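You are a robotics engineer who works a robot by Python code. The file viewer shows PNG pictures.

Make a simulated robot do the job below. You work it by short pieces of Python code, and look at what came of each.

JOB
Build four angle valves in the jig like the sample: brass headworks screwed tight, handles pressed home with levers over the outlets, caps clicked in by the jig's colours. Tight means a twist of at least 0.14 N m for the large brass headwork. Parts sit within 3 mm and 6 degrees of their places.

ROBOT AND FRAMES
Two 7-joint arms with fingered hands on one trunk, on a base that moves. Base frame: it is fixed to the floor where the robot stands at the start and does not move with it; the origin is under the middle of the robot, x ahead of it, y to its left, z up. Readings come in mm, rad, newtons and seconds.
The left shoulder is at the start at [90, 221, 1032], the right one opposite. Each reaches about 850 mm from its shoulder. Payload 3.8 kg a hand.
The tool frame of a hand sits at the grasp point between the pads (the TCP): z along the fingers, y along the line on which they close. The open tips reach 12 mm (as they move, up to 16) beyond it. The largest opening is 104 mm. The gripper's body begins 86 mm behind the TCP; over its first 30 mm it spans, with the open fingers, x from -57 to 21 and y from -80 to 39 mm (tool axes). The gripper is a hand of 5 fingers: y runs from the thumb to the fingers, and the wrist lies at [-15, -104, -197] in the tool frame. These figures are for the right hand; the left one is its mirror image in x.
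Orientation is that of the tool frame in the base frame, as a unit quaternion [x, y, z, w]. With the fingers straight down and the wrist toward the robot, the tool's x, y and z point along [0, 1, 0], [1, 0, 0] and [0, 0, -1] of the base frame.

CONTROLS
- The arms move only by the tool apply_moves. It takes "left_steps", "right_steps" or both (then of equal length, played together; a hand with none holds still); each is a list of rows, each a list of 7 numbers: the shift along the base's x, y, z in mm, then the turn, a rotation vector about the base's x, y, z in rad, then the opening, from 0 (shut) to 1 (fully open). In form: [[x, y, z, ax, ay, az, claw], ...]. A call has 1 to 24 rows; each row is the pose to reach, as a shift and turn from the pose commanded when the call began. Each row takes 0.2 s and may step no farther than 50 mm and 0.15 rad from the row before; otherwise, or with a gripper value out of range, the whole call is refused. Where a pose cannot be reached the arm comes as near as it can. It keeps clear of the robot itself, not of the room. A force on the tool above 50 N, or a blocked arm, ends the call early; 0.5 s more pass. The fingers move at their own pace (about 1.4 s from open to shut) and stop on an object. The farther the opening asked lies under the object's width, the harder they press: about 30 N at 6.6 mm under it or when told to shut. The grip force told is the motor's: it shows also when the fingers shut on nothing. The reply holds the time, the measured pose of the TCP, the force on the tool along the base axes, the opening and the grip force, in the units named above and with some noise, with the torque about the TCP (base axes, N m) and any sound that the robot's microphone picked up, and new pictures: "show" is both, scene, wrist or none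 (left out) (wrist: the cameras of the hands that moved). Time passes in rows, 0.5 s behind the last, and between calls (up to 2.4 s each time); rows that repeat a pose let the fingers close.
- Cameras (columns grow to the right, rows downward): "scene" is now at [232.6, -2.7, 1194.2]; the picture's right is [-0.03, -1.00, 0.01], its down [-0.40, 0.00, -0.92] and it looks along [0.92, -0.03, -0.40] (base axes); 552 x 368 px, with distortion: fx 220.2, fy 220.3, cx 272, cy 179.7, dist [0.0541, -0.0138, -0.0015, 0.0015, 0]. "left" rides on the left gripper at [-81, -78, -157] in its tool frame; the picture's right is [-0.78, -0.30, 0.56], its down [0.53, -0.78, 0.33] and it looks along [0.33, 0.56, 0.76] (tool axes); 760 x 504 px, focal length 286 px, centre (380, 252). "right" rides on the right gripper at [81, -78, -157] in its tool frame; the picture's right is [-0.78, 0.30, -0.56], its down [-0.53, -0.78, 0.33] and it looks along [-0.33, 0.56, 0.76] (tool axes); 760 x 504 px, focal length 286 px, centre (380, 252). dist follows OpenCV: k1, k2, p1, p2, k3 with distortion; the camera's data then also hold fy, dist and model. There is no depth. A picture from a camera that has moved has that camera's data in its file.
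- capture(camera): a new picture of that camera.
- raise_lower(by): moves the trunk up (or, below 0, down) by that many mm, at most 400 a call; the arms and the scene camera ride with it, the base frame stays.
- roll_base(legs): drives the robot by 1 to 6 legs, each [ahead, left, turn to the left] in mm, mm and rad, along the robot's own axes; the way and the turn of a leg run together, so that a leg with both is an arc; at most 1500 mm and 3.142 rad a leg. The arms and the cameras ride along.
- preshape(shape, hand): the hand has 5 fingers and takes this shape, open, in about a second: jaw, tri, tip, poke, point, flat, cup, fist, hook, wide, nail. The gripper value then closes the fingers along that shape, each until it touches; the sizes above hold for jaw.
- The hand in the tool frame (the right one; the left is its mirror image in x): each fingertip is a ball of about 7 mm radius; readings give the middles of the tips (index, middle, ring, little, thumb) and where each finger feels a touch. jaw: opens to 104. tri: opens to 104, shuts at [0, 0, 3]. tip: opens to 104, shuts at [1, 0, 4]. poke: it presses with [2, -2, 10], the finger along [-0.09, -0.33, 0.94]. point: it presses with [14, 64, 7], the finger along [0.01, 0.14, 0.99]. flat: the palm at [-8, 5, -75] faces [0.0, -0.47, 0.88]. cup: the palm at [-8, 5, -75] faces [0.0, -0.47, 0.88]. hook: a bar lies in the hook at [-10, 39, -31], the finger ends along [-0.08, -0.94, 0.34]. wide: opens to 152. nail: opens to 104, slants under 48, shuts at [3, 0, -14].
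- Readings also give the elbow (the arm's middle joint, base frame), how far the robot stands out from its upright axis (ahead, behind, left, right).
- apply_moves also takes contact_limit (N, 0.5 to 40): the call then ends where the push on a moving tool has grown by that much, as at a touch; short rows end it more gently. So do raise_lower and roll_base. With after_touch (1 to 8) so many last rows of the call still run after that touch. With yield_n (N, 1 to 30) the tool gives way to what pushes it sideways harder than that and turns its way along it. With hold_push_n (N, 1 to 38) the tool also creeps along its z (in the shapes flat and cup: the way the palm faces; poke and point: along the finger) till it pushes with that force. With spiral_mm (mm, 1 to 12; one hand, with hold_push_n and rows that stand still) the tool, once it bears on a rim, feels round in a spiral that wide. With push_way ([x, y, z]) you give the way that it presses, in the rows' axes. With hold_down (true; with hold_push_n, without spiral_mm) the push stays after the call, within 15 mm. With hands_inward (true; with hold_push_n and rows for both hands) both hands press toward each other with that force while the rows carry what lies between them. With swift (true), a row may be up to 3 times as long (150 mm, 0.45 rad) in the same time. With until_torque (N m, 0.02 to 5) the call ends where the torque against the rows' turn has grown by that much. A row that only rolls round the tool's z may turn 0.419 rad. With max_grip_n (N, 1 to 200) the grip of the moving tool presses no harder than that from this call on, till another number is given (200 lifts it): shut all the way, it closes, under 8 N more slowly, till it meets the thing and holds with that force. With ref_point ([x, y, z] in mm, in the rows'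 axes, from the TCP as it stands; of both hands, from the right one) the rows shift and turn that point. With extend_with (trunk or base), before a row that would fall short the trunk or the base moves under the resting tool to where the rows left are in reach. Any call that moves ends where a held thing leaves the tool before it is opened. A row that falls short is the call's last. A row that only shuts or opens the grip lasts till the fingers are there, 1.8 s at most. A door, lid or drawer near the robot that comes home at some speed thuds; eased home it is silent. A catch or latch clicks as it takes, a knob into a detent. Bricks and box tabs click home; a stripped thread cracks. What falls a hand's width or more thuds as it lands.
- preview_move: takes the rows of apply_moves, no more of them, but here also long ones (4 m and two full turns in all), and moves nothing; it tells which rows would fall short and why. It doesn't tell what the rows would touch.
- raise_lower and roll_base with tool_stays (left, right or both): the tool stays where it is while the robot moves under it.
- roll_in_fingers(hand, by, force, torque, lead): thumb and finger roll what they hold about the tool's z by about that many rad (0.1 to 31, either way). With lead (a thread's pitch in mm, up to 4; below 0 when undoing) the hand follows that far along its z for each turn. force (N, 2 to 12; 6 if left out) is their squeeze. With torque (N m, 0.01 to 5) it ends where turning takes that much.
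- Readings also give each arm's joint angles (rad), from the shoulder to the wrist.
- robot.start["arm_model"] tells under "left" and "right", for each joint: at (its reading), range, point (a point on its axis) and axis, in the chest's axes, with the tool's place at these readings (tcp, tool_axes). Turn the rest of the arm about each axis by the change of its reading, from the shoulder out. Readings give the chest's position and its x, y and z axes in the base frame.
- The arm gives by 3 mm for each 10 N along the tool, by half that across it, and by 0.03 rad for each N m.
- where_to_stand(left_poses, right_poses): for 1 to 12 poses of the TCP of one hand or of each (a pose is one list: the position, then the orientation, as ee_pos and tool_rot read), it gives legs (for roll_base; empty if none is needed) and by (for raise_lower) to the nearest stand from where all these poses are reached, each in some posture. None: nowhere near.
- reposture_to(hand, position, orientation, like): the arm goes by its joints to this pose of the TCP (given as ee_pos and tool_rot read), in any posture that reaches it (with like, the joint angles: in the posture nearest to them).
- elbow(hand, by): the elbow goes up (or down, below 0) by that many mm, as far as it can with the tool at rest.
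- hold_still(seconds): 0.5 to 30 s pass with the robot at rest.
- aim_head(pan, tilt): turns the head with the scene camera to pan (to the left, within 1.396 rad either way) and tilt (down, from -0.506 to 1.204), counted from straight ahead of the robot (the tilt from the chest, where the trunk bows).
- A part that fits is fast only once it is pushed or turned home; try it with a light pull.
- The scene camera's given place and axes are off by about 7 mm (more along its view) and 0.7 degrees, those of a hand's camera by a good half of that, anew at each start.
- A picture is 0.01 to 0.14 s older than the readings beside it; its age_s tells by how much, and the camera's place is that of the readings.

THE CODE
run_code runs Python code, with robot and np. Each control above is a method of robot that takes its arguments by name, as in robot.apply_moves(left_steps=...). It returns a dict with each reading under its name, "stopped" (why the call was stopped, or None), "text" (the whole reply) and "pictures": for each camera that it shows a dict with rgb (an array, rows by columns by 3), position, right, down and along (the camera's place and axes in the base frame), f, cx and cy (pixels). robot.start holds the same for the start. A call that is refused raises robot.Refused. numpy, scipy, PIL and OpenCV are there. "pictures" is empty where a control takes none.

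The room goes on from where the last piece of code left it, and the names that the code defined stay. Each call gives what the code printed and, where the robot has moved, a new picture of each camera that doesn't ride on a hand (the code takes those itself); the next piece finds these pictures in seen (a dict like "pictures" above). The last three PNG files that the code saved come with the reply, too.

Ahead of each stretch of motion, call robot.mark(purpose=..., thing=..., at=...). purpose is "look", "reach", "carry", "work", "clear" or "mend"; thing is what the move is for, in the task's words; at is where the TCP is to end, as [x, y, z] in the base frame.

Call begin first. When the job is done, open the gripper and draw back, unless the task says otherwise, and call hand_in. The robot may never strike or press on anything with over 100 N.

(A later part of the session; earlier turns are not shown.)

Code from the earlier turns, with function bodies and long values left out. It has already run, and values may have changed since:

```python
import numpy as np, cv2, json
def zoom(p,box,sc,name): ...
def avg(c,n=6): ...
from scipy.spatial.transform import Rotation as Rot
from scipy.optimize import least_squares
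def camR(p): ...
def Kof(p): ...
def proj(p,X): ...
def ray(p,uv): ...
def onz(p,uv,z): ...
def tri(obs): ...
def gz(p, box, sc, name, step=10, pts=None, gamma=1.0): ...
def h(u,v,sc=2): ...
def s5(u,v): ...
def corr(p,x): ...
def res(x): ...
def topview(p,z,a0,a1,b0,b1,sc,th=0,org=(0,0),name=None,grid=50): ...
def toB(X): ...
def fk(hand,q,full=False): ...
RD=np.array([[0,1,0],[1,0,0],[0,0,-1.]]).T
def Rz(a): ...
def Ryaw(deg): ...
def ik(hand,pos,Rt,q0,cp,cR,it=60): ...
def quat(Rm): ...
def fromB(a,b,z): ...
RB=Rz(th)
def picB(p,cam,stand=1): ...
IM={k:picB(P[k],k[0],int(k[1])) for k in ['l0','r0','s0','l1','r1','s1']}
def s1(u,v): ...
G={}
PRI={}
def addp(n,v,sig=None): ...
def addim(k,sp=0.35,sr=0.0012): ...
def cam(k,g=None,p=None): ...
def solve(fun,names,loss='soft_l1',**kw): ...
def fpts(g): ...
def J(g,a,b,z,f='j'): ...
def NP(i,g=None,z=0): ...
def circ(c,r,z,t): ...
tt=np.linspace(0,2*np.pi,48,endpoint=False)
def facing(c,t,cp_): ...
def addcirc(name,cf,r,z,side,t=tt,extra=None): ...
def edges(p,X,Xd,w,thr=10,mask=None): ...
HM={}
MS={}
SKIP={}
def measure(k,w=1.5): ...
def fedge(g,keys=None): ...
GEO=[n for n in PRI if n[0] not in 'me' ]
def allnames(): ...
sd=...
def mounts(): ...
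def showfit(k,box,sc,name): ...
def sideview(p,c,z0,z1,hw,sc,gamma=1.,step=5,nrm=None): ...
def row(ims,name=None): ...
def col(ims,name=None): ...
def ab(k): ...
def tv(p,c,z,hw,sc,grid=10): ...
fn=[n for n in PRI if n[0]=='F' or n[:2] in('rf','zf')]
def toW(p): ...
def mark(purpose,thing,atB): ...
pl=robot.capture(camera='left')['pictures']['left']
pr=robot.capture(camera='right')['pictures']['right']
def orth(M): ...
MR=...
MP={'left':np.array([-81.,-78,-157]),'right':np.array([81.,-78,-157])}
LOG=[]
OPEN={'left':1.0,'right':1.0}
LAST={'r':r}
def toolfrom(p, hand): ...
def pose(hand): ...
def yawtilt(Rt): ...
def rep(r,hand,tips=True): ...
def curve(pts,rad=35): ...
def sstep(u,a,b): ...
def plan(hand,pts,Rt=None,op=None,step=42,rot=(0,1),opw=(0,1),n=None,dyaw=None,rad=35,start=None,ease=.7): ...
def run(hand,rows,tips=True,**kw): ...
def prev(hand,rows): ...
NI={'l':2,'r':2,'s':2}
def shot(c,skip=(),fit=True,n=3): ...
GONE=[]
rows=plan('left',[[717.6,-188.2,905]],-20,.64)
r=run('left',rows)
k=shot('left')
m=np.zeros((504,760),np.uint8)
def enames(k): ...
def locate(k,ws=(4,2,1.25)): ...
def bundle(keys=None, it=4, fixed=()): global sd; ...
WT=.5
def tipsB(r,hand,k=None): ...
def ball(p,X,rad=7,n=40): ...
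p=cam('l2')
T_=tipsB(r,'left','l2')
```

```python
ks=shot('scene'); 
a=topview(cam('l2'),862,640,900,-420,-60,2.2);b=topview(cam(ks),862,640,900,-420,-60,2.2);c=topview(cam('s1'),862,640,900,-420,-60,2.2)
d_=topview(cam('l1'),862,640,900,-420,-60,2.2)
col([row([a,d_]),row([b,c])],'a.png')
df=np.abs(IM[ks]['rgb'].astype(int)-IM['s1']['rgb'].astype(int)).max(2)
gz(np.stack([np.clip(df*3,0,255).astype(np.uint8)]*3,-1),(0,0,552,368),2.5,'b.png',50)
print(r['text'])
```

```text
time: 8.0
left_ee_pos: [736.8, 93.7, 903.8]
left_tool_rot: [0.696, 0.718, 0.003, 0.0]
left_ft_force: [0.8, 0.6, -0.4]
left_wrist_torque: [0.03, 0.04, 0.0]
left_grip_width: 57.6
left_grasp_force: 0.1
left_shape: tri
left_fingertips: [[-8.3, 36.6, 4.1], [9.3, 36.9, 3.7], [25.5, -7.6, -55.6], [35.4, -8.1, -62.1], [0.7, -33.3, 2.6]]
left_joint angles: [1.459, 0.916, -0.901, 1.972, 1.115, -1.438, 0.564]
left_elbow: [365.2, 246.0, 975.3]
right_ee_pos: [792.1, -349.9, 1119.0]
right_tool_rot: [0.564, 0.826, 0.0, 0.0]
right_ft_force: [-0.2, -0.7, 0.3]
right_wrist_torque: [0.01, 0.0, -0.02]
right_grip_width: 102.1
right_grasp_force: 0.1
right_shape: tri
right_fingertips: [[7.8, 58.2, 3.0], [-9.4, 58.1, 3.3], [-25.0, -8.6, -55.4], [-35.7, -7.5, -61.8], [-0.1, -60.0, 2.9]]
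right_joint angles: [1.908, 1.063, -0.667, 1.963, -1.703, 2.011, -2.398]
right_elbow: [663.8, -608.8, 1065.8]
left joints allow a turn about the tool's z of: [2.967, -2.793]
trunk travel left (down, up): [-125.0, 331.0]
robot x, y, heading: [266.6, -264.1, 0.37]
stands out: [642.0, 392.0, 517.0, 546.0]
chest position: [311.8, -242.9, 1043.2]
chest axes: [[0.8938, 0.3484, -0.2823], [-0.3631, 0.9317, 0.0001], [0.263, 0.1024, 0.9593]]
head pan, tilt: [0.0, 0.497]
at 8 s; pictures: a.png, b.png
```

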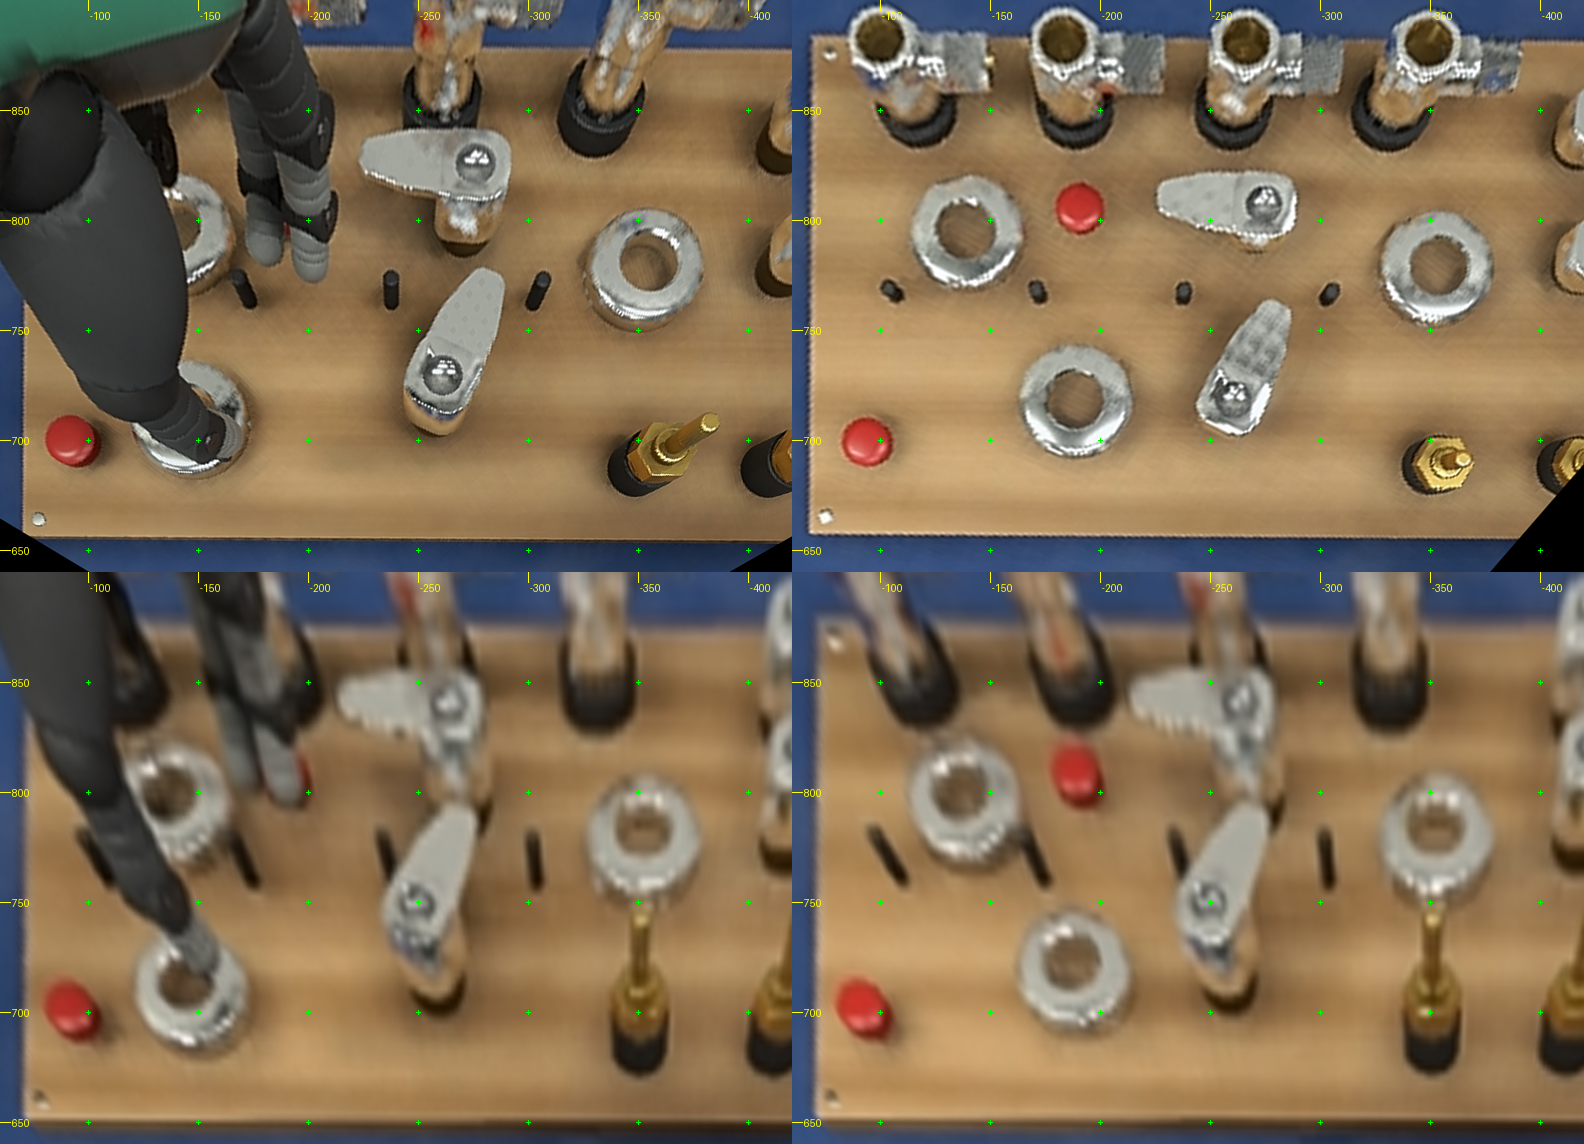

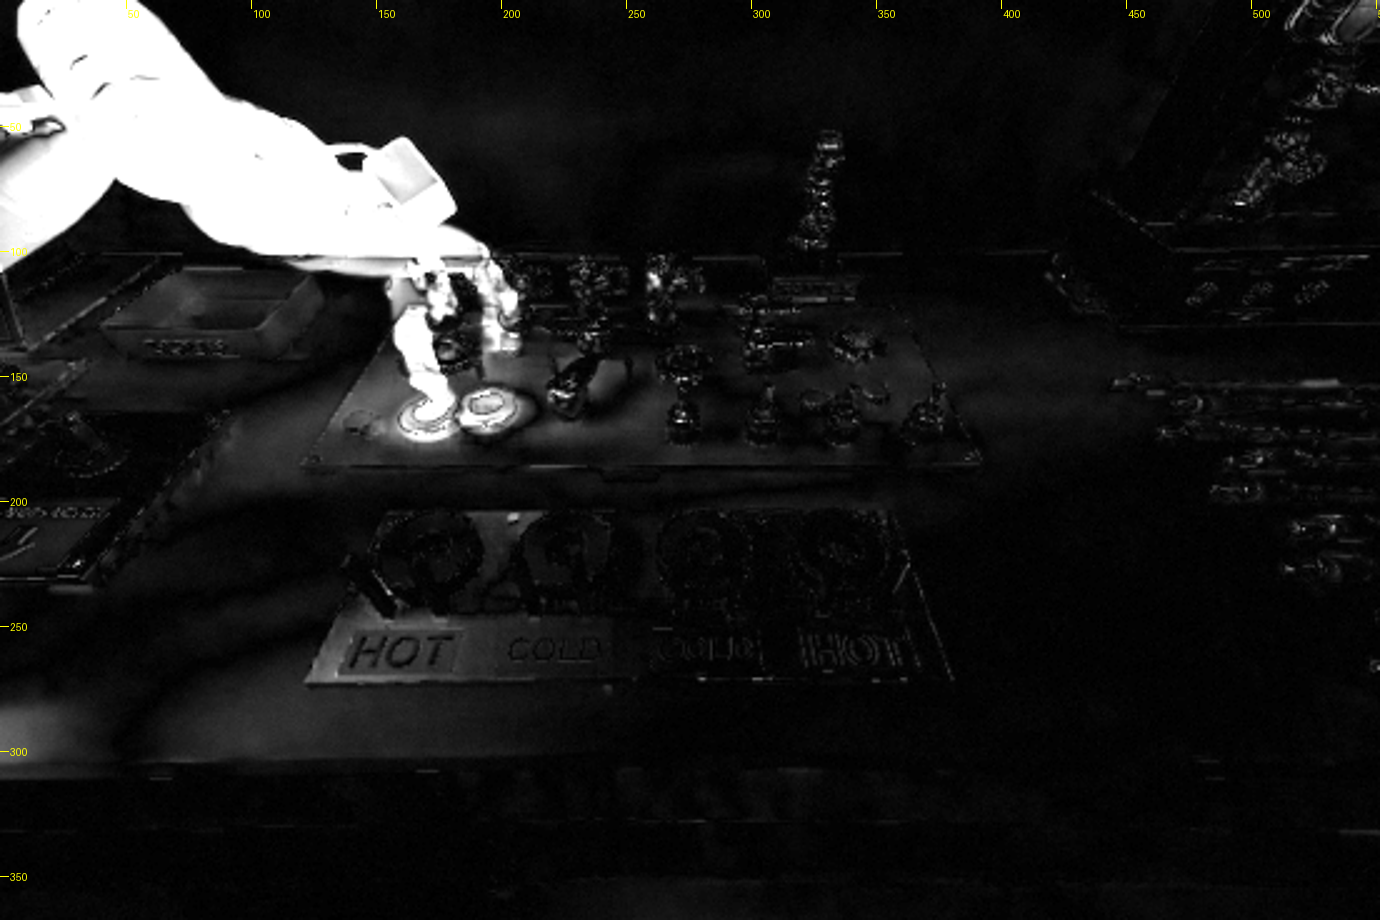

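```python
def fitcirc(views,c0,parts,ws=(4,2.5,1.5),masks=None,thr=14):
    # parts: list of (radius,z,side); returns centre
    c=np.array(c0,float)
    for w in ws:
        obs=[]
        for vi,p in enumerate(views):
            for rr,z,side in parts:
                t=np.linspace(0,2*np.pi,60,endpoint=False); f=facing(c,t,p['position'])
                t=t[(f>.1) if side=='near' else (f<-.1) if side=='far' else f>-2]
                uv,n,ok=edges(p,circ(c,rr,z,t),circ(c,rr,z,t+1e-3),w,thr,mask=masks[vi] if masks else None)
                obs.append((p,rr,z,t[ok],uv[ok],n[ok]))
        f=lambda c:np.concatenate([((proj(p,circ(c,rr,z,t))-uv)*n).sum(1) for p,rr,z,t,uv,n in obs if len(t)])
        o=least_squares(f,c,loss='cauchy',f_scale=.4); c=o.x
    print('fit',c,'n',len(o.fun),'med %.2f'%np.median(abs(o.fun))); return c
FL=lambda dz=0:[(G['rf1'],G['zf1']+dz,'far'),(G['rfh'],G['zfh']+dz,'all')]
c=fitcirc([cam('s2')],(709.5,-147),FL(),ws=(2,1.5))
c2=fitcirc([cam('l2')],c,FL()+[(26,G['zb'],'near')],ws=(3,2,1.5))
GONE.append('F2'); SKIP['l2']=('F2',);measure('l2',1.25)
F2n=c2 if np.linalg.norm(c2-c)<2 else c
mark('reach','flange',[*F2n,868])
r=run('left',plan('left',[[*F2n,895],[*F2n,874]],-20,.72,step=22,opw=(0,.6)))
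r=run('left',plan('left',[[*F2n,865]],-20,step=3,ease=0),contact_limit=2.5)
k=shot('left',skip=('N1',)); gz(IM[k],(260,180,560,440),4,'a.png',50)
```

```text
fit [ 709.46 -147.49] n 73 med 0.20
fit [ 709.23 -146.68] n 59 med 0.56
left t=9.5 stop=None pos [ 705.11 -147.38  874.52] read [ 708.03 -145.49  874.  ] yaw -20.0 tilt [0.18 0.01] F [-0.11  0.26  0.4 ] T [-0.01  0.03 -0.02] w 75.2 g 0.1
   tips [[-8.8, 43.9, 4.7], [8.9, 43.8, 3.6], [24.9, -7.2, -55.3], [36.6, -7.5, -61.5], [-0.1, -45.4, 3.3]] q [1.344, 1.075, -0.864, 2.032, 1.148, -1.326, 0.504]
   > left joints allow a turn about the tool's z of: [3.142, -2.793]
left t=10.8 stop=stopped in row 4 (left hand): the force on the tool changed by as much as was asked; the commanded pose now lies on the row's line, as far along as the tool got pos [ 709.31 -146.45  870.91] read [ 710.71 -143.11  871.  ] yaw -20.1 tilt [-0.26  0.08] F [-0.74  0.3   0.6 ] T [ 0.01 -0.06  0.01] w 75.2 g 0.0
   tips [[-8.8, 43.9, 4.7], [8.9, 43.8, 3.6], [24.9, -7.2, -55.3], [36.6, -7.5, -61.5], [-0.1, -45.4, 3.3]] q [1.339, 1.066, -0.867, 2.014, 1.145, -1.321, 0.494]
   > left_touch: [-, [11.7, 43.6, 11.9], -, -, -]
   > left joints allow a turn about the tool's z of: [3.142, -2.793]
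   > stopped in row 4 (left hand): the force on the tool changed by as much as was asked; the commanded pose now lies on the row's line, as far along as the tool got
at 11 s; pictures: scene, a.png
```

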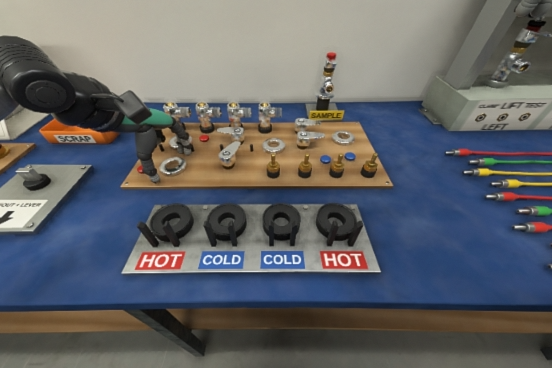

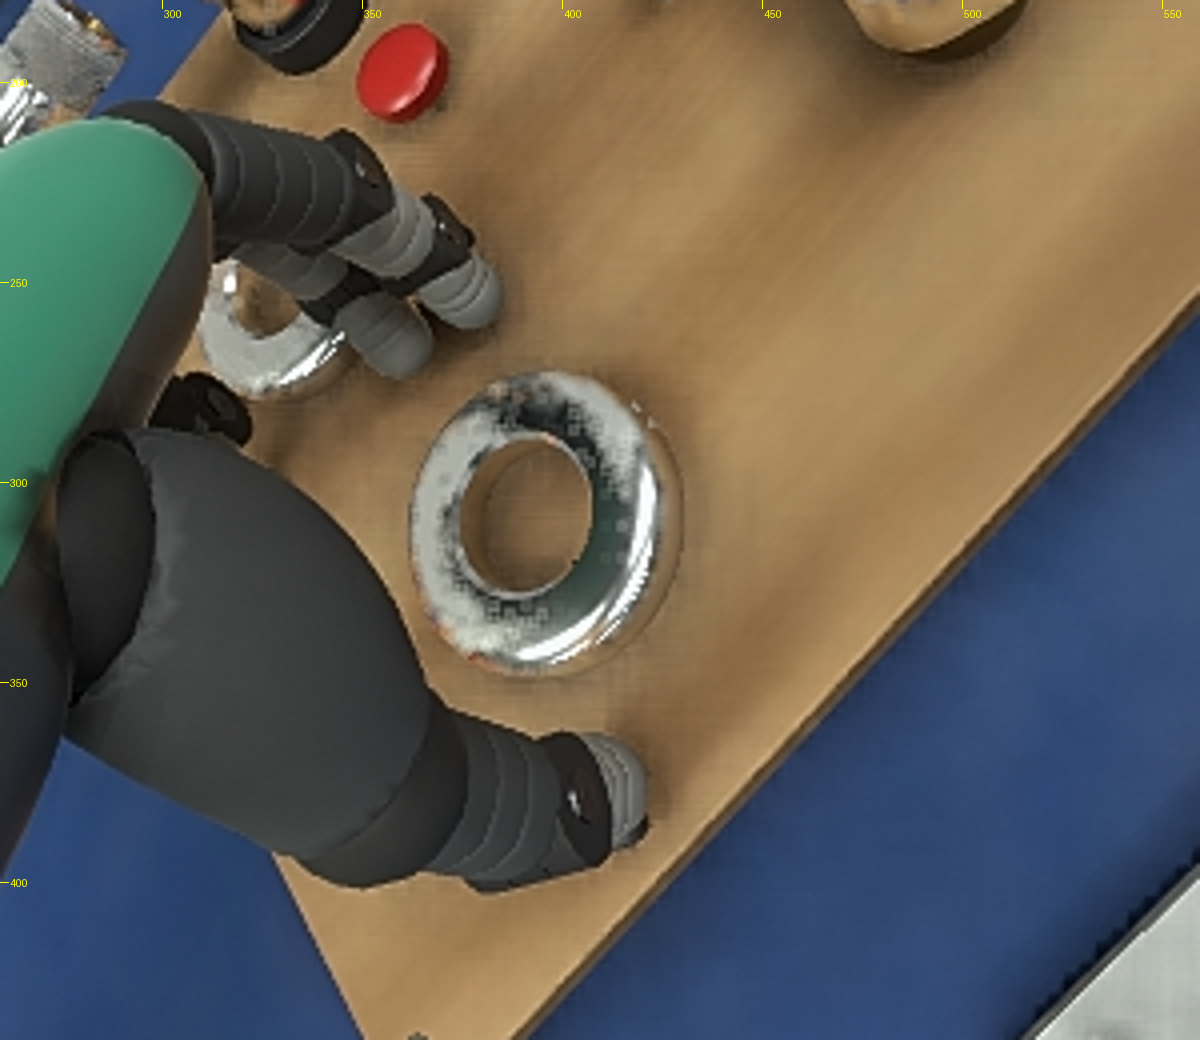

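```python
locate('l3',ws=(6,3,1.5,1.25))
print(np.array([G[n]*(1 if i<3 else 1000) for i,n in enumerate(enames('l3'))]))
p=cam('l3'); c3=fitcirc([p],F2n,FL(),ws=(3,2,1.5))
T_=tipsB(r,'left','l3')
gz(p,(310,210,450,410),6,'a.png',pts=np.concatenate([ball(p,T_[i]) for i in (0,1,4)]+[proj(p,circ(c3,25.4,G['zf1'],tt)),proj(p,circ(c3,26,G['zb'],tt)),proj(p,circ(c3,G['rfh'],G['zfh'],tt))]))
showfit('l3',(200,0,760,504),2.5,'b.png')
for l in LOG: print(l[0],l[1],l[2]*1000)
print(r['text'])
```

```text
l3 n=206 med=0.18 tcp by picture minus by arm [0.23 1.   0.45]
[-0.84  0.05  0.02  2.42  1.26  2.14]
fit [ 709.18 -147.61] n 72 med 0.56
left [ 0.45  1.47 -0.48] [ 0.43 -0.06 -1.42]
right [-1.23  1.08  1.4 ] [-0.46  0.38 -3.04]
left [0.76 0.65 0.89] [-1.85  2.96  1.77]
left [2.77 2.09 0.53] [ 1.37  0.15 -0.7 ]
left [ 3.61  0.16 -0.09] [ 0.97  0.35 -3.29]
time: 10.8
left_ee_pos: [712.8, 132.3, 871.0]
left_tool_rot: [0.695, 0.719, -0.002, -0.002]
left_ft_force: [-0.8, 0.0, 0.6]
left_wrist_torque: [0.03, -0.05, 0.01]
left_grip_width: 75.2
left_grasp_force: 0.0
left_shape: tri
left_fingertips: [[-8.8, 43.9, 4.7], [8.9, 43.8, 3.6], [24.9, -7.2, -55.3], [36.6, -7.5, -61.5], [-0.1, -45.4, 3.3]]
left_touch: [-, [11.7, 43.6, 11.9], -, -, -]
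left_joint angles: [1.339, 1.066, -0.867, 2.014, 1.145, -1.321, 0.494]
left_elbow: [315.1, 258.6, 971.1]
right_ee_pos: [791.9, -350.0, 1118.9]
right_tool_rot: [0.564, 0.826, 0.0, 0.0]
right_ft_force: [-0.2, -0.1, -0.5]
right_wrist_torque: [0.01, 0.0, 0.01]
right_grip_width: 102.1
right_grasp_force: 0.0
right_shape: tri
right_fingertips: [[7.8, 58.2, 3.0], [-9.4, 58.1, 3.3], [-25.0, -8.6, -55.4], [-35.7, -7.5, -61.8], [-0.1, -60.0, 2.9]]
right_joint angles: [1.908, 1.063, -0.667, 1.963, -1.703, 2.011, -2.398]
right_elbow: [663.8, -608.8, 1065.8]
left joints allow a turn about the tool's z of: [3.142, -2.793]
trunk travel left (down, up): [-125.0, 331.0]
robot x, y, heading: [266.6, -264.1, 0.37]
stands out: [636.0, 392.0, 543.0, 546.0]
chest position: [311.6, -243.0, 1043.2]
chest axes: [[0.8939, 0.3484, -0.2821], [-0.3631, 0.9317, 0.0], [0.2629, 0.1024, 0.9594]]
head pan, tilt: [0.0, 0.497]
stopped in row 4 (left hand): the force on the tool changed by as much as was asked; the commanded pose now lies on the row's line, as far along as the tool got
at 11 s; pictures: a.png, b.png
```

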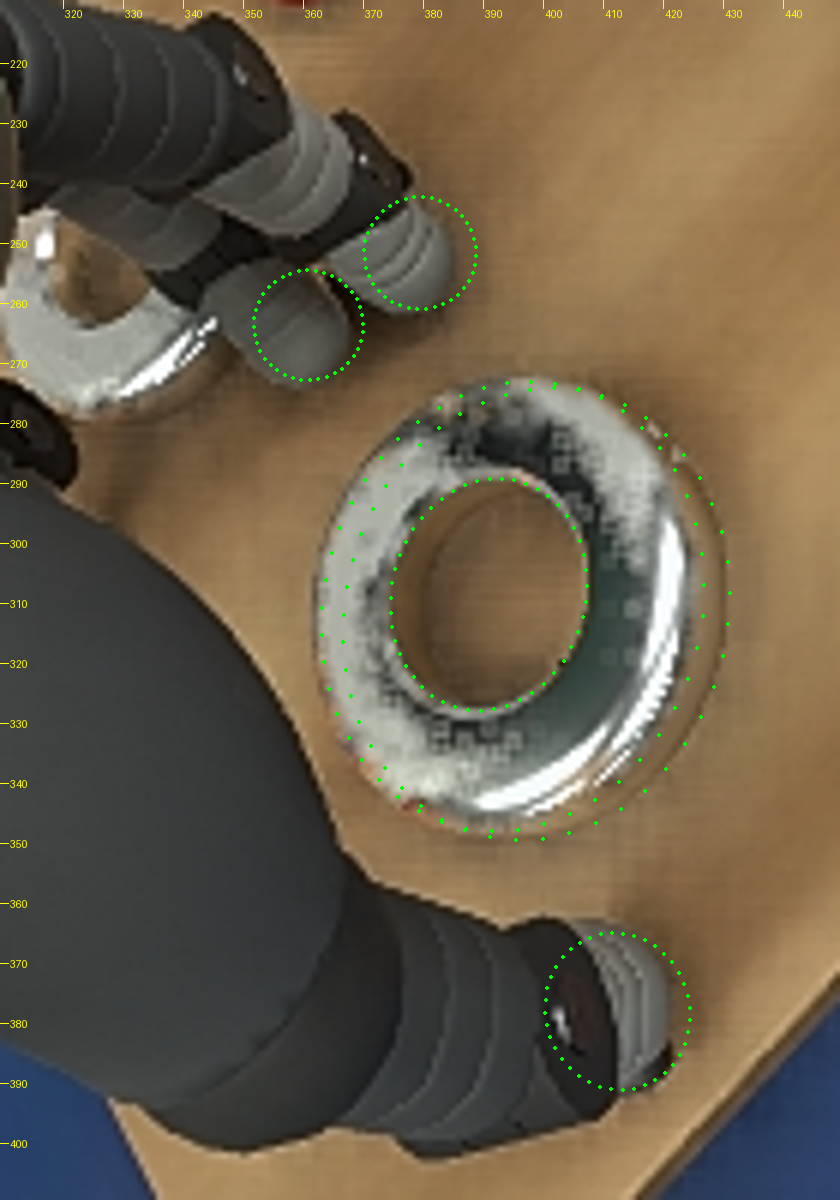

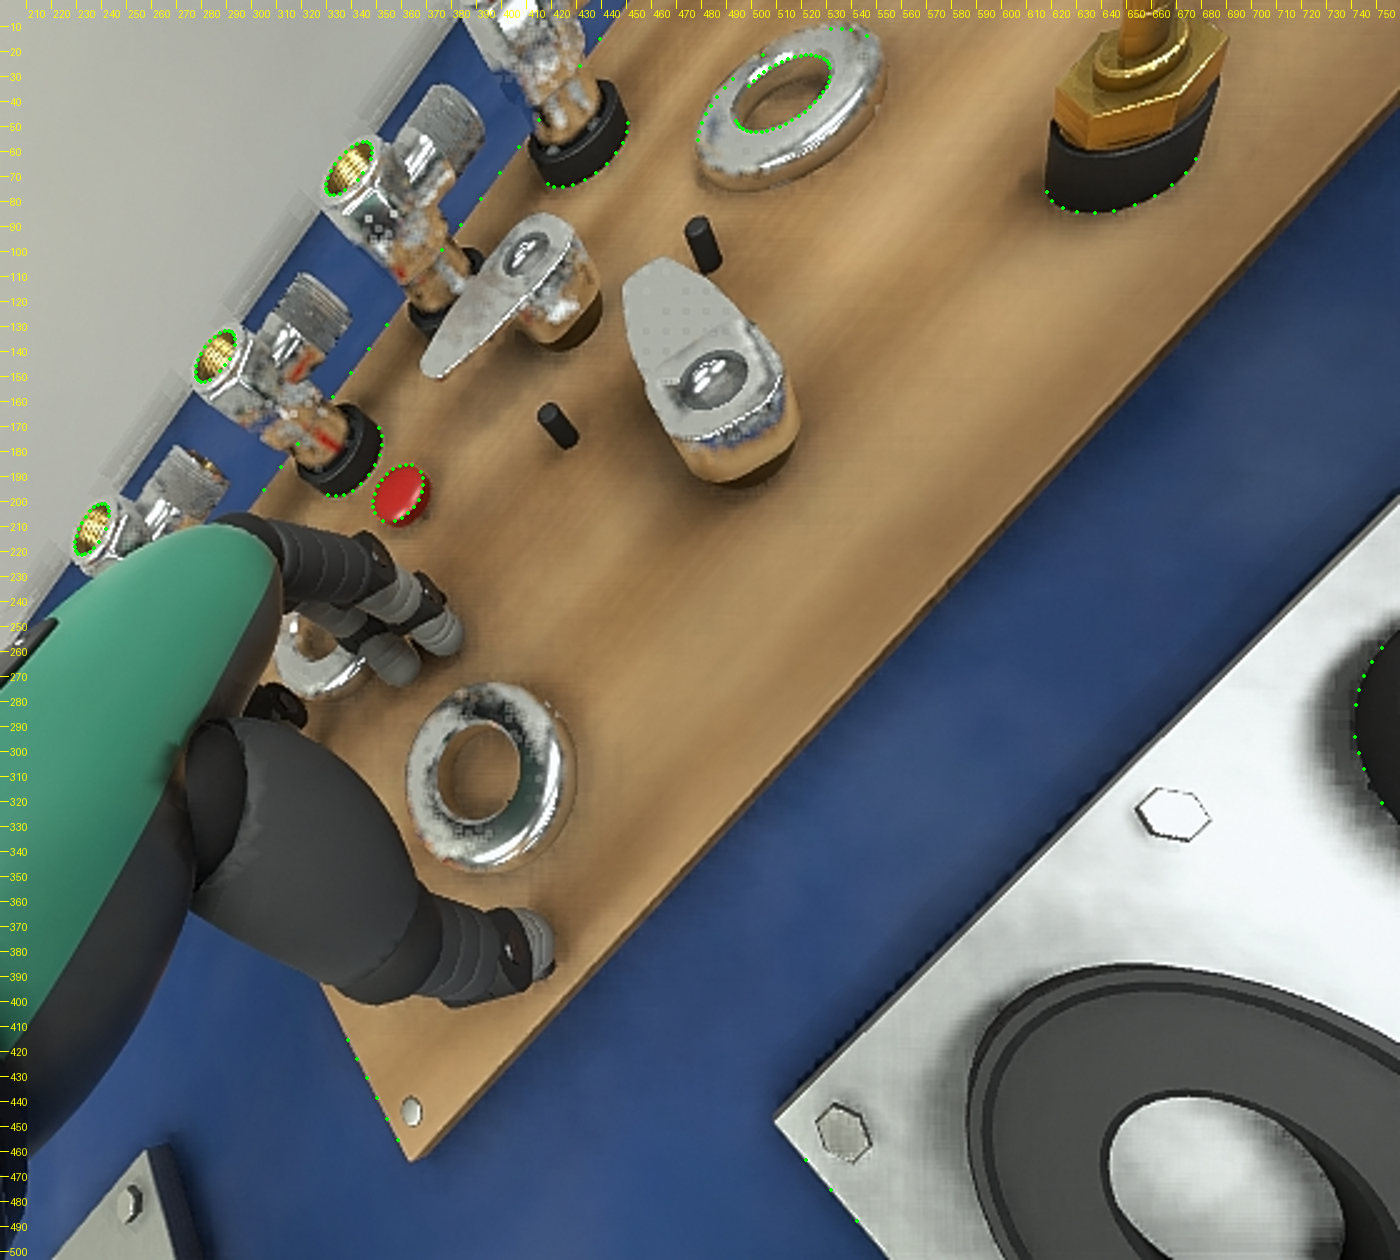

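```python
def fkB(r,hand):
    p,Rm=fk(hand,r[hand+'_joint angles']); cR=np.array(r['chest axes']).T
    return RB.T@(cR@p+np.array(r['chest position']))
def grip(hand,op,n=1,**kw): return run(hand,[[0,0,0,0,0,0,op]]*n,**kw)
print(fkB(r,'left'))
mark('reach','flange',[*F2n,870])
r=grip('left',0.0,max_grip_n=10)
print(fkB(r,'left'))
k=shot('left',skip=('N1',)); locate(k); gz(IM[k],(260,180,560,440),4,'a.png',50)
```

```text
[ 710.99 -143.41  870.45]
left t=12.5 stop=None pos [ 709.8  -146.42  871.46] read [ 709.66 -145.71  870.1 ] yaw -20.0 tilt [-0.29  0.09] F [ 0.26 -0.97  0.  ] T [-0.01 -0.01  0.04] w 46.1 g 9.8
   tips [[-9.0, 29.0, 4.5], [9.1, 28.2, 3.6], [25.4, -6.6, -56.0], [36.6, -8.5, -62.6], [-0.3, -32.9, 3.6]] q [1.339, 1.066, -0.867, 2.018, 1.145, -1.323, 0.497]
   > left_mean force: [0.34, 0.0, 0.83]
   > left_touch: [[-8.5, 24.7, 5.2], [6.4, 24.2, 4.9], -, -, [-1.4, -27.5, 3.2]]
   > right_mean force: [-0.33, 0.0, 0.06]
   > left joints allow a turn about the tool's z of: [3.142, -2.793]
[ 709.99 -144.32  870.36]
l4 n=233 med=0.20 tcp by picture minus by arm [-0.93  0.07 -0.27]
at 12 s; pictures: scene, a.png
```

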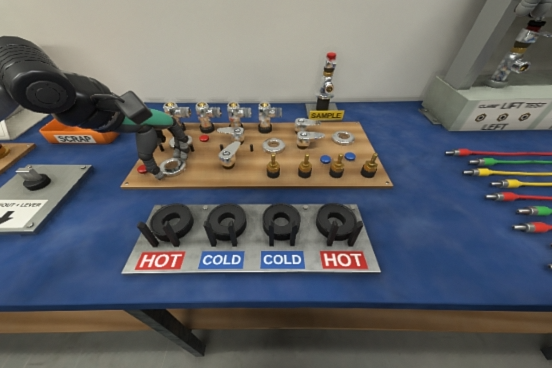

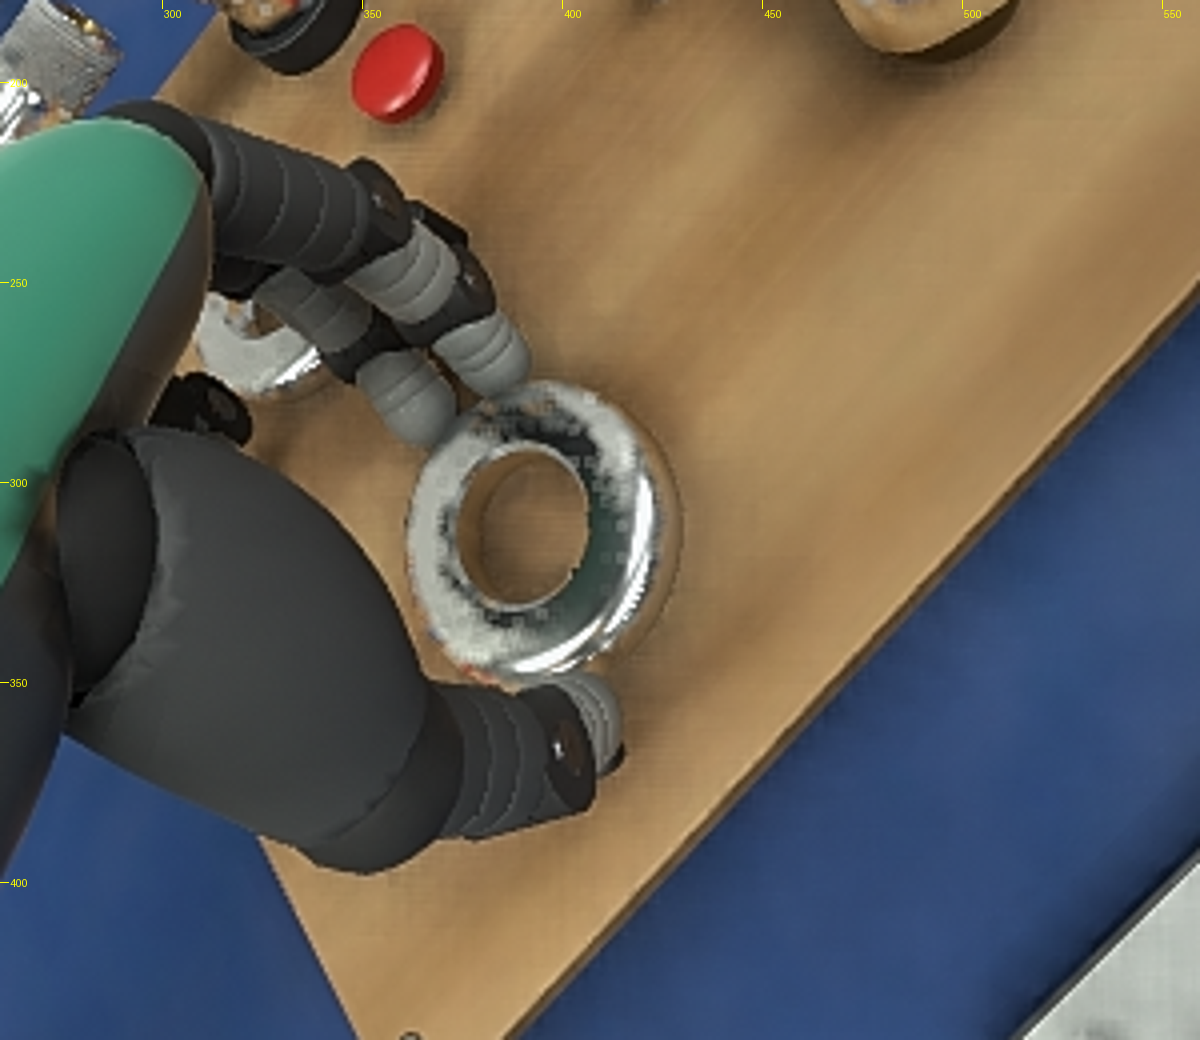

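```python
def addim(k,sp=0.6,sr=0.002):
    for i in range(6): addp('e%s_%d'%(k,i),0,sp if i<3 else sr)
def shot(c,skip=(),n=3):
    k=c[0]+str(NI[c[0]]); NI[c[0]]+=1
    IM[k]=picB(avg(c,n),c[0]); addim(k); SKIP[k]=tuple(skip)+tuple(GONE); return k
for k_ in IM:
    for i,n in enumerate(enames(k_)): PRI[n]=(0,.6 if i<3 else .002)
PRI['zb']=(859.5,.8)
for n in ['zj','zh','zo','zc1','zc0','zbt','zf1','zfh']: PRI[n]=(G[n],10)
for k_ in ['l3','l4']: SKIP[k_]=('F2',); measure(k_,1.5)
bundle()
print({n:round(float(G[n]),2) for n in GEO if n[0] in 'zr'})
def truetool(k):
    hand={'l':'left','r':'right'}[k[0]]; p=cam(k); p0=cam(k,{n:(0 if n[0]=='e' else v) for n,v in G.items()})
    t,Rt=toolfrom(IM[k],hand); D=camR(p).T@camR(p0)
    return p['position']+D@(t-p0['position']),D@Rt
def look(hand,skip=(),ws=(4,2,1.25)):
    k=shot(hand,skip); locate(k,ws); t,Rt=truetool(k); y,tl=yawtilt(Rt); print('   true',t,'yaw %.1f'%y,'tilt',tl); return k,(t,Rt)
for k_ in ['l2','l3','l4']: print(k_,truetool(k_)[0],yawtilt(truetool(k_)[1]))
c4=fitcirc([cam('l4')],F2n,FL(),ws=(3,2,1.5))
st=truetool('l4'); OBJ=st[1].T@(np.r_[c4,G['zb']]-st[0]); print('flange bottom in tool',OBJ)
N1=NP(1); tgt=np.r_[N1[:2],G['zh']+14]-Ryaw(-75)@OBJ; print(tgt)
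rows=plan('left',[st[0]+[0,0,55],np.r_[tgt[:2]+[8,0],935],tgt],-75,rot=(.2,.8),start=st,step=32); prev('left',rows)
mark('carry','flange',tgt); r=run('left',rows); print(fkB(r,'left'))
k,st=look('left',skip=('N1',)); showfit(k,(0,0,760,504),2,'a.png')
```

```text
l [-2.3  -3.7  -1.27  4.52 -2.56 -5.  ] [0.92 0.87 0.87 1.65 1.29 2.01]
r [-2.9   0.97 -1.02 -1.69  3.8  -2.64] [1.17 1.   1.12 1.92 1.66 2.23]
s [ 2.73 -3.55  0.09  0.67  4.32  0.43] [1.25 0.9  1.13 1.53 2.41 1.94]
{'ja': (570.61, 0.86), 'jb': (-319.33, 0.92), 'zj': (859.22, 0.72), 'zb': (859.09, 0.71), 'sp': (85.82, 0.15)}
{'zj': 859.22, 'zt': 851.5, 'rh': 12.99, 'zh': 873.85, 'ro': 29.81, 'zo': 876.63, 'zb': 859.09, 'rc': 10.85, 'zc1': 867.88, 'zc0': 867.61, 'rk': 12.76, 'rb': 17.13, 'rbh': 9.56, 'zbt': 924.53}
l2 [ 717.89 -188.81  904.55] (np.float64(-20.05453276139834), array([0.12, 0.09]))
l3 [ 709.74 -145.78  871.18] (np.float64(-20.012120951779057), array([-0.26,  0.1 ]))
l4 [ 708.9  -146.63  871.04] (np.float64(-20.004579985102747), array([-0.37,  0.11]))
fit [ 707.18 -146.46] n 72 med 0.48
flange bottom in tool [-0.42 -1.59 11.96]
[ 572.15 -192.03  899.8 ]
preview: 14 every row is in reach
left fingertips at the last pose, as now bent (base frame): [[614.0, 9.0, 895.0], [628.0, 21.0, 895.0], [620.0, 59.0, 955.0], [629.0, 67.0, 961.0], [584.0, 64.0, 896.0]]
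left t=15.8 stop=None pos [ 573.25 -190.5   898.67] read [ 573.47 -189.58  899.  ] yaw -74.8 tilt [-0.36 -0.2 ] F [-0.13 -0.59 -1.2 ] T [0. 0. 0.] w 44.7 g 10.5
   tips [[-9.0, 29.0, 4.5], [9.1, 28.2, 3.6], [24.9, -4.8, -64.8], [37.3, -4.9, -70.5], [0.1, -32.4, 3.0]] q [1.232, 1.204, -0.684, 2.215, 1.812, -1.328, -0.361]
   > left_touch: [[-8.5, 23.8, 3.6], [6.8, 23.2, 5.1], -, -, [-2.1, -26.8, 3.0]]
   > left joints allow a turn about the tool's z of: [2.793, -0.873]
[ 572.93 -190.46  898.48]
l5 n=595 med=0.15 tcp by picture minus by arm [-1.14  1.13  0.94]
   true [ 572.12 -189.37  899.61] yaw -74.9 tilt [-0.36 -0.15]
at 16 s; pictures: scene, a.png
```

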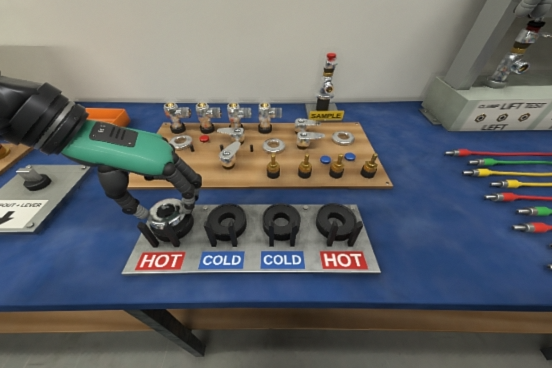

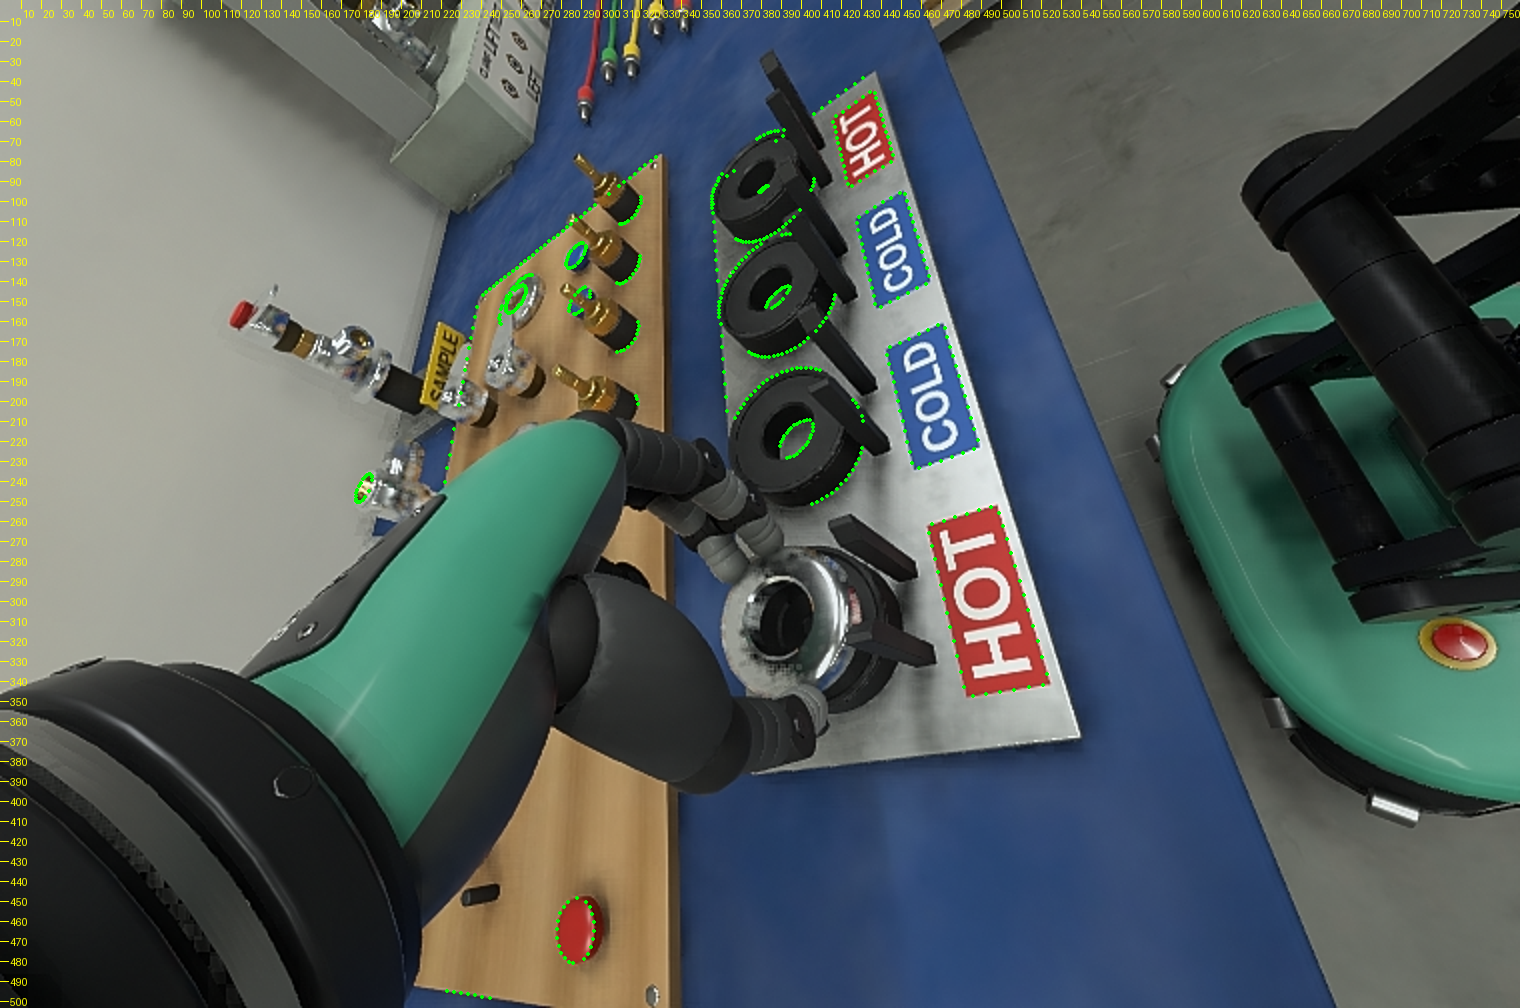

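```python
bundle(); 
for k_ in ['l2','l3','l4','l5']: print(k_,truetool(k_)[0],yawtilt(truetool(k_)[1]),np.array([G[n]*(1 if i<3 else 1000) for i,n in enumerate(enames(k_))]))
FL=lambda dz=0:[(G['rf1'],G['zf1']+dz,'far'),(G['rfh'],G['zfh']+dz,'all')]
c4=fitcirc([cam('l4')],F2n,FL(),ws=(3,2,1.5))
st=truetool('l4'); OBJ=st[1].T@(np.r_[c4,G['zb']]-st[0]); print('flange bottom in tool',OBJ)
st=truetool('l5'); X=st[0]+st[1]@OBJ; print('predicted',X,'nest',NP(1),G['zh'])
c5=fitcirc([cam('l5')],X[:2],FL(X[2]-G['zb']),ws=(3,2,1.5))
p=cam('l5')
row([gz(cam('l4'),(340,250,450,380),6,None),gz(p,(340,250,450,380),6,None,pts=np.concatenate([proj(p,circ(c5,25.4,G['zf1']+X[2]-G['zb'],tt)),proj(p,circ(c5,G['rfh'],G['zfh']+X[2]-G['zb'],tt))]))],'a.png')
print({n:round(float(G[n]),2) for n in GEO+fn if n[0] in 'zr'})
```

```text
l [-1.63 -4.26 -1.68  4.99 -2.57 -4.64] [0.62 0.62 0.73 1.46 1.15 1.77]
r [-2.19  1.28 -0.55 -1.89  4.12 -2.06] [1.11 0.92 1.01 1.82 1.61 2.07]
s [ 3.78 -3.64  0.2   0.88  4.85  0.84] [0.98 0.85 0.99 1.52 2.23 1.83]
{'ja': (570.54, 0.66), 'jb': (-320.27, 0.63), 'zj': (859.26, 0.71), 'zb': (859.06, 0.71), 'sp': (85.78, 0.14)}
l2 [ 718.08 -188.83  904.42] (np.float64(-20.04304090123295), array([0.12, 0.09])) [ 0.3  -0.62  0.42  0.81  0.07 -1.24]
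l3 [ 709.89 -145.81  871.04] (np.float64(-20.002467091407272), array([-0.25,  0.09])) [-0.65 -0.15  0.41  1.45  1.04  1.73]
l4 [ 709.05 -146.66  870.9 ] (np.float64(-19.994539614048943), array([-0.36,  0.1 ])) [ 0.72  0.29 -0.05  0.64 -0.93 -0.54]
l5 [ 572.91 -190.22  899.47] (np.float64(-74.8416130648747), array([-0.36, -0.17])) [-0.18 -0.14 -0.89  0.06 -0.4  -0.83]
fit [ 706.82 -147.43] n 72 med 0.50
flange bottom in tool [-1.47 -1.76 11.85]
predicted [ 570.95 -188.94  887.63] nest [ 571.14 -191.59    0.  ] 873.9456318828499
fit [ 571.21 -190.66] n 74 med 0.24
{'zj': 859.26, 'zt': 851.5, 'rh': 12.98, 'zh': 873.95, 'ro': 29.78, 'zo': 876.77, 'zb': 859.06, 'rc': 10.83, 'zc1': 867.93, 'zc0': 867.62, 'rk': 12.72, 'rb': 17.1, 'rbh': 9.55, 'zbt': 924.5, 'rf1': 24.91, 'zf1': 865.1, 'rf0': 26.0, 'zf0': 856.0, 'rfh': 12.96, 'zfh': 867.62}
at 16 s; pictures: a.png
```

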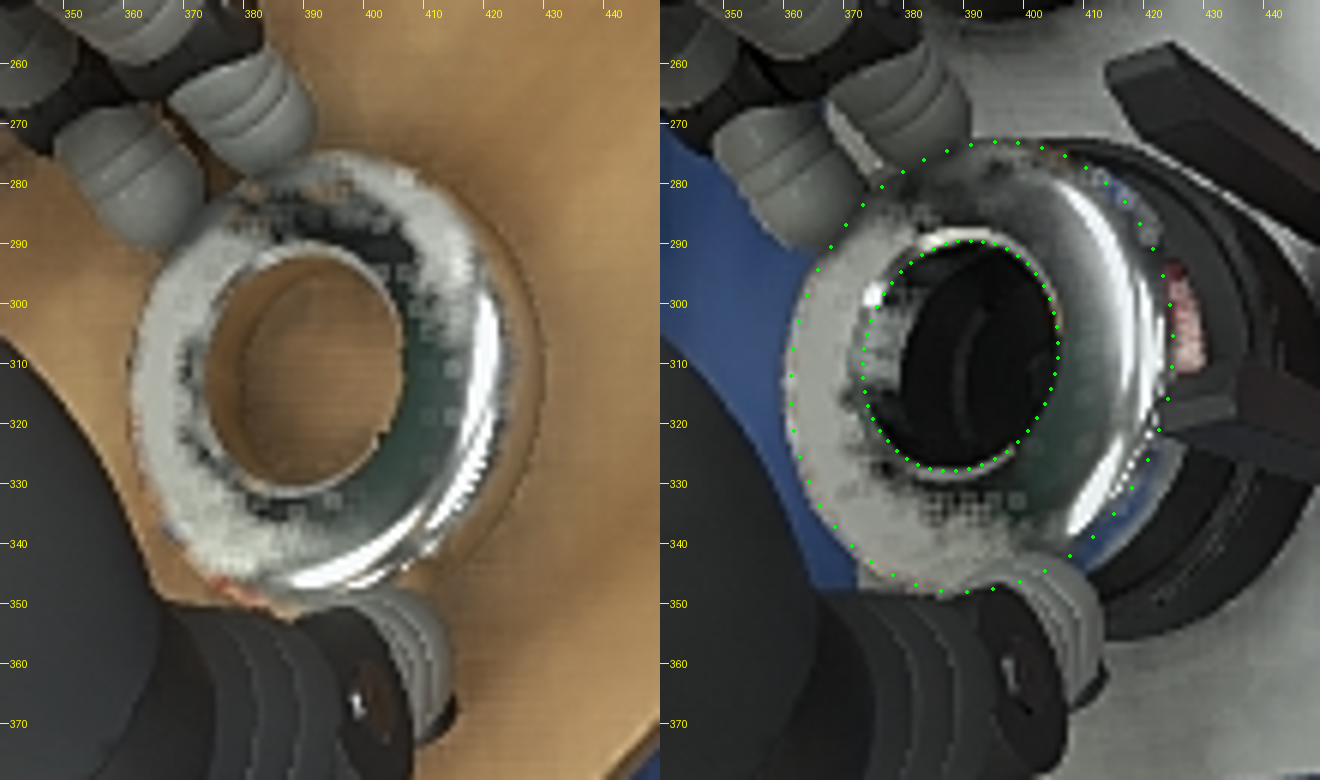

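```python
def rel(hand,d,n,op=None,rv=(0,0,0)):
    o=OPEN[hand] if op is None else op
    return [list(map(float,np.r_[RB@np.array(d,float)*(i/n),RB@np.array(rv,float)*(i/n),o])) for i in range(1,n+1)]
def rowsof(hand,ds,ops=None):
    return [list(map(float,np.r_[RB@np.array(d[:3],float),RB@np.array(d[3:6] if len(d)>3 else (0,0,0),float),OPEN[hand] if ops is None else ops[i]])) for i,d in enumerate(ds)]
dx=NP(1)[:2]-c5
mark('carry','flange',st[0]+[*dx,-13.7])
r=run('left',rowsof('left',[[*dx,-4],[*dx,-8],[*dx,-11],[*dx,-13.5],[*dx,-16]]),contact_limit=3)
k,st=look('left',skip=('N1',)); p=cam(k)
X=st[0]+st[1]@OBJ; c6=fitcirc([p],NP(1)[:2],FL(X[2]-G['zb']),ws=(3,2,1.5)); print(X[2])
gz(p,(320,230,480,390),6,'a.png',gamma=.7)
```

```text
left t=17.4 stop=stopped in row 5 (left hand): the force on the tool changed by as much as was asked; the commanded pose now lies on the row's line, as far along as the tool got pos [ 574.09 -191.55  887.13] read [ 575.72 -191.77  887.5 ] yaw -74.8 tilt [-0.24 -0.25] F [-0.22 -0.56  0.7 ] T [-0.02 -0.05 -0.01] w 44.3 g 10.1
   tips [[-9.0, 29.0, 4.5], [9.1, 28.2, 3.6], [24.9, -4.0, -65.0], [37.3, -4.9, -70.5], [0.1, -32.4, 3.0]] q [1.206, 1.206, -0.693, 2.217, 1.791, -1.306, -0.375]
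   > left_touch: [[-6.8, 24.1, 4.2], [5.9, 24.2, 5.0], -, -, [-1.1, -27.3, 2.8]]
   > left joints allow a turn about the tool's z of: [2.967, -0.873]
   > stopped in row 5 (left hand): the force on the tool changed by as much as was asked; the commanded pose now lies on the row's line, as far along as the tool got
l6 n=567 med=0.14 tcp by picture minus by arm [0.76 0.38 1.36]
   true [ 574.85 -191.17  888.49] yaw -74.8 tilt [-0.32 -0.27]
fit [ 573.31 -191.35] n 64 med 0.24
876.6462342947613
at 17 s; pictures: scene, a.png
```

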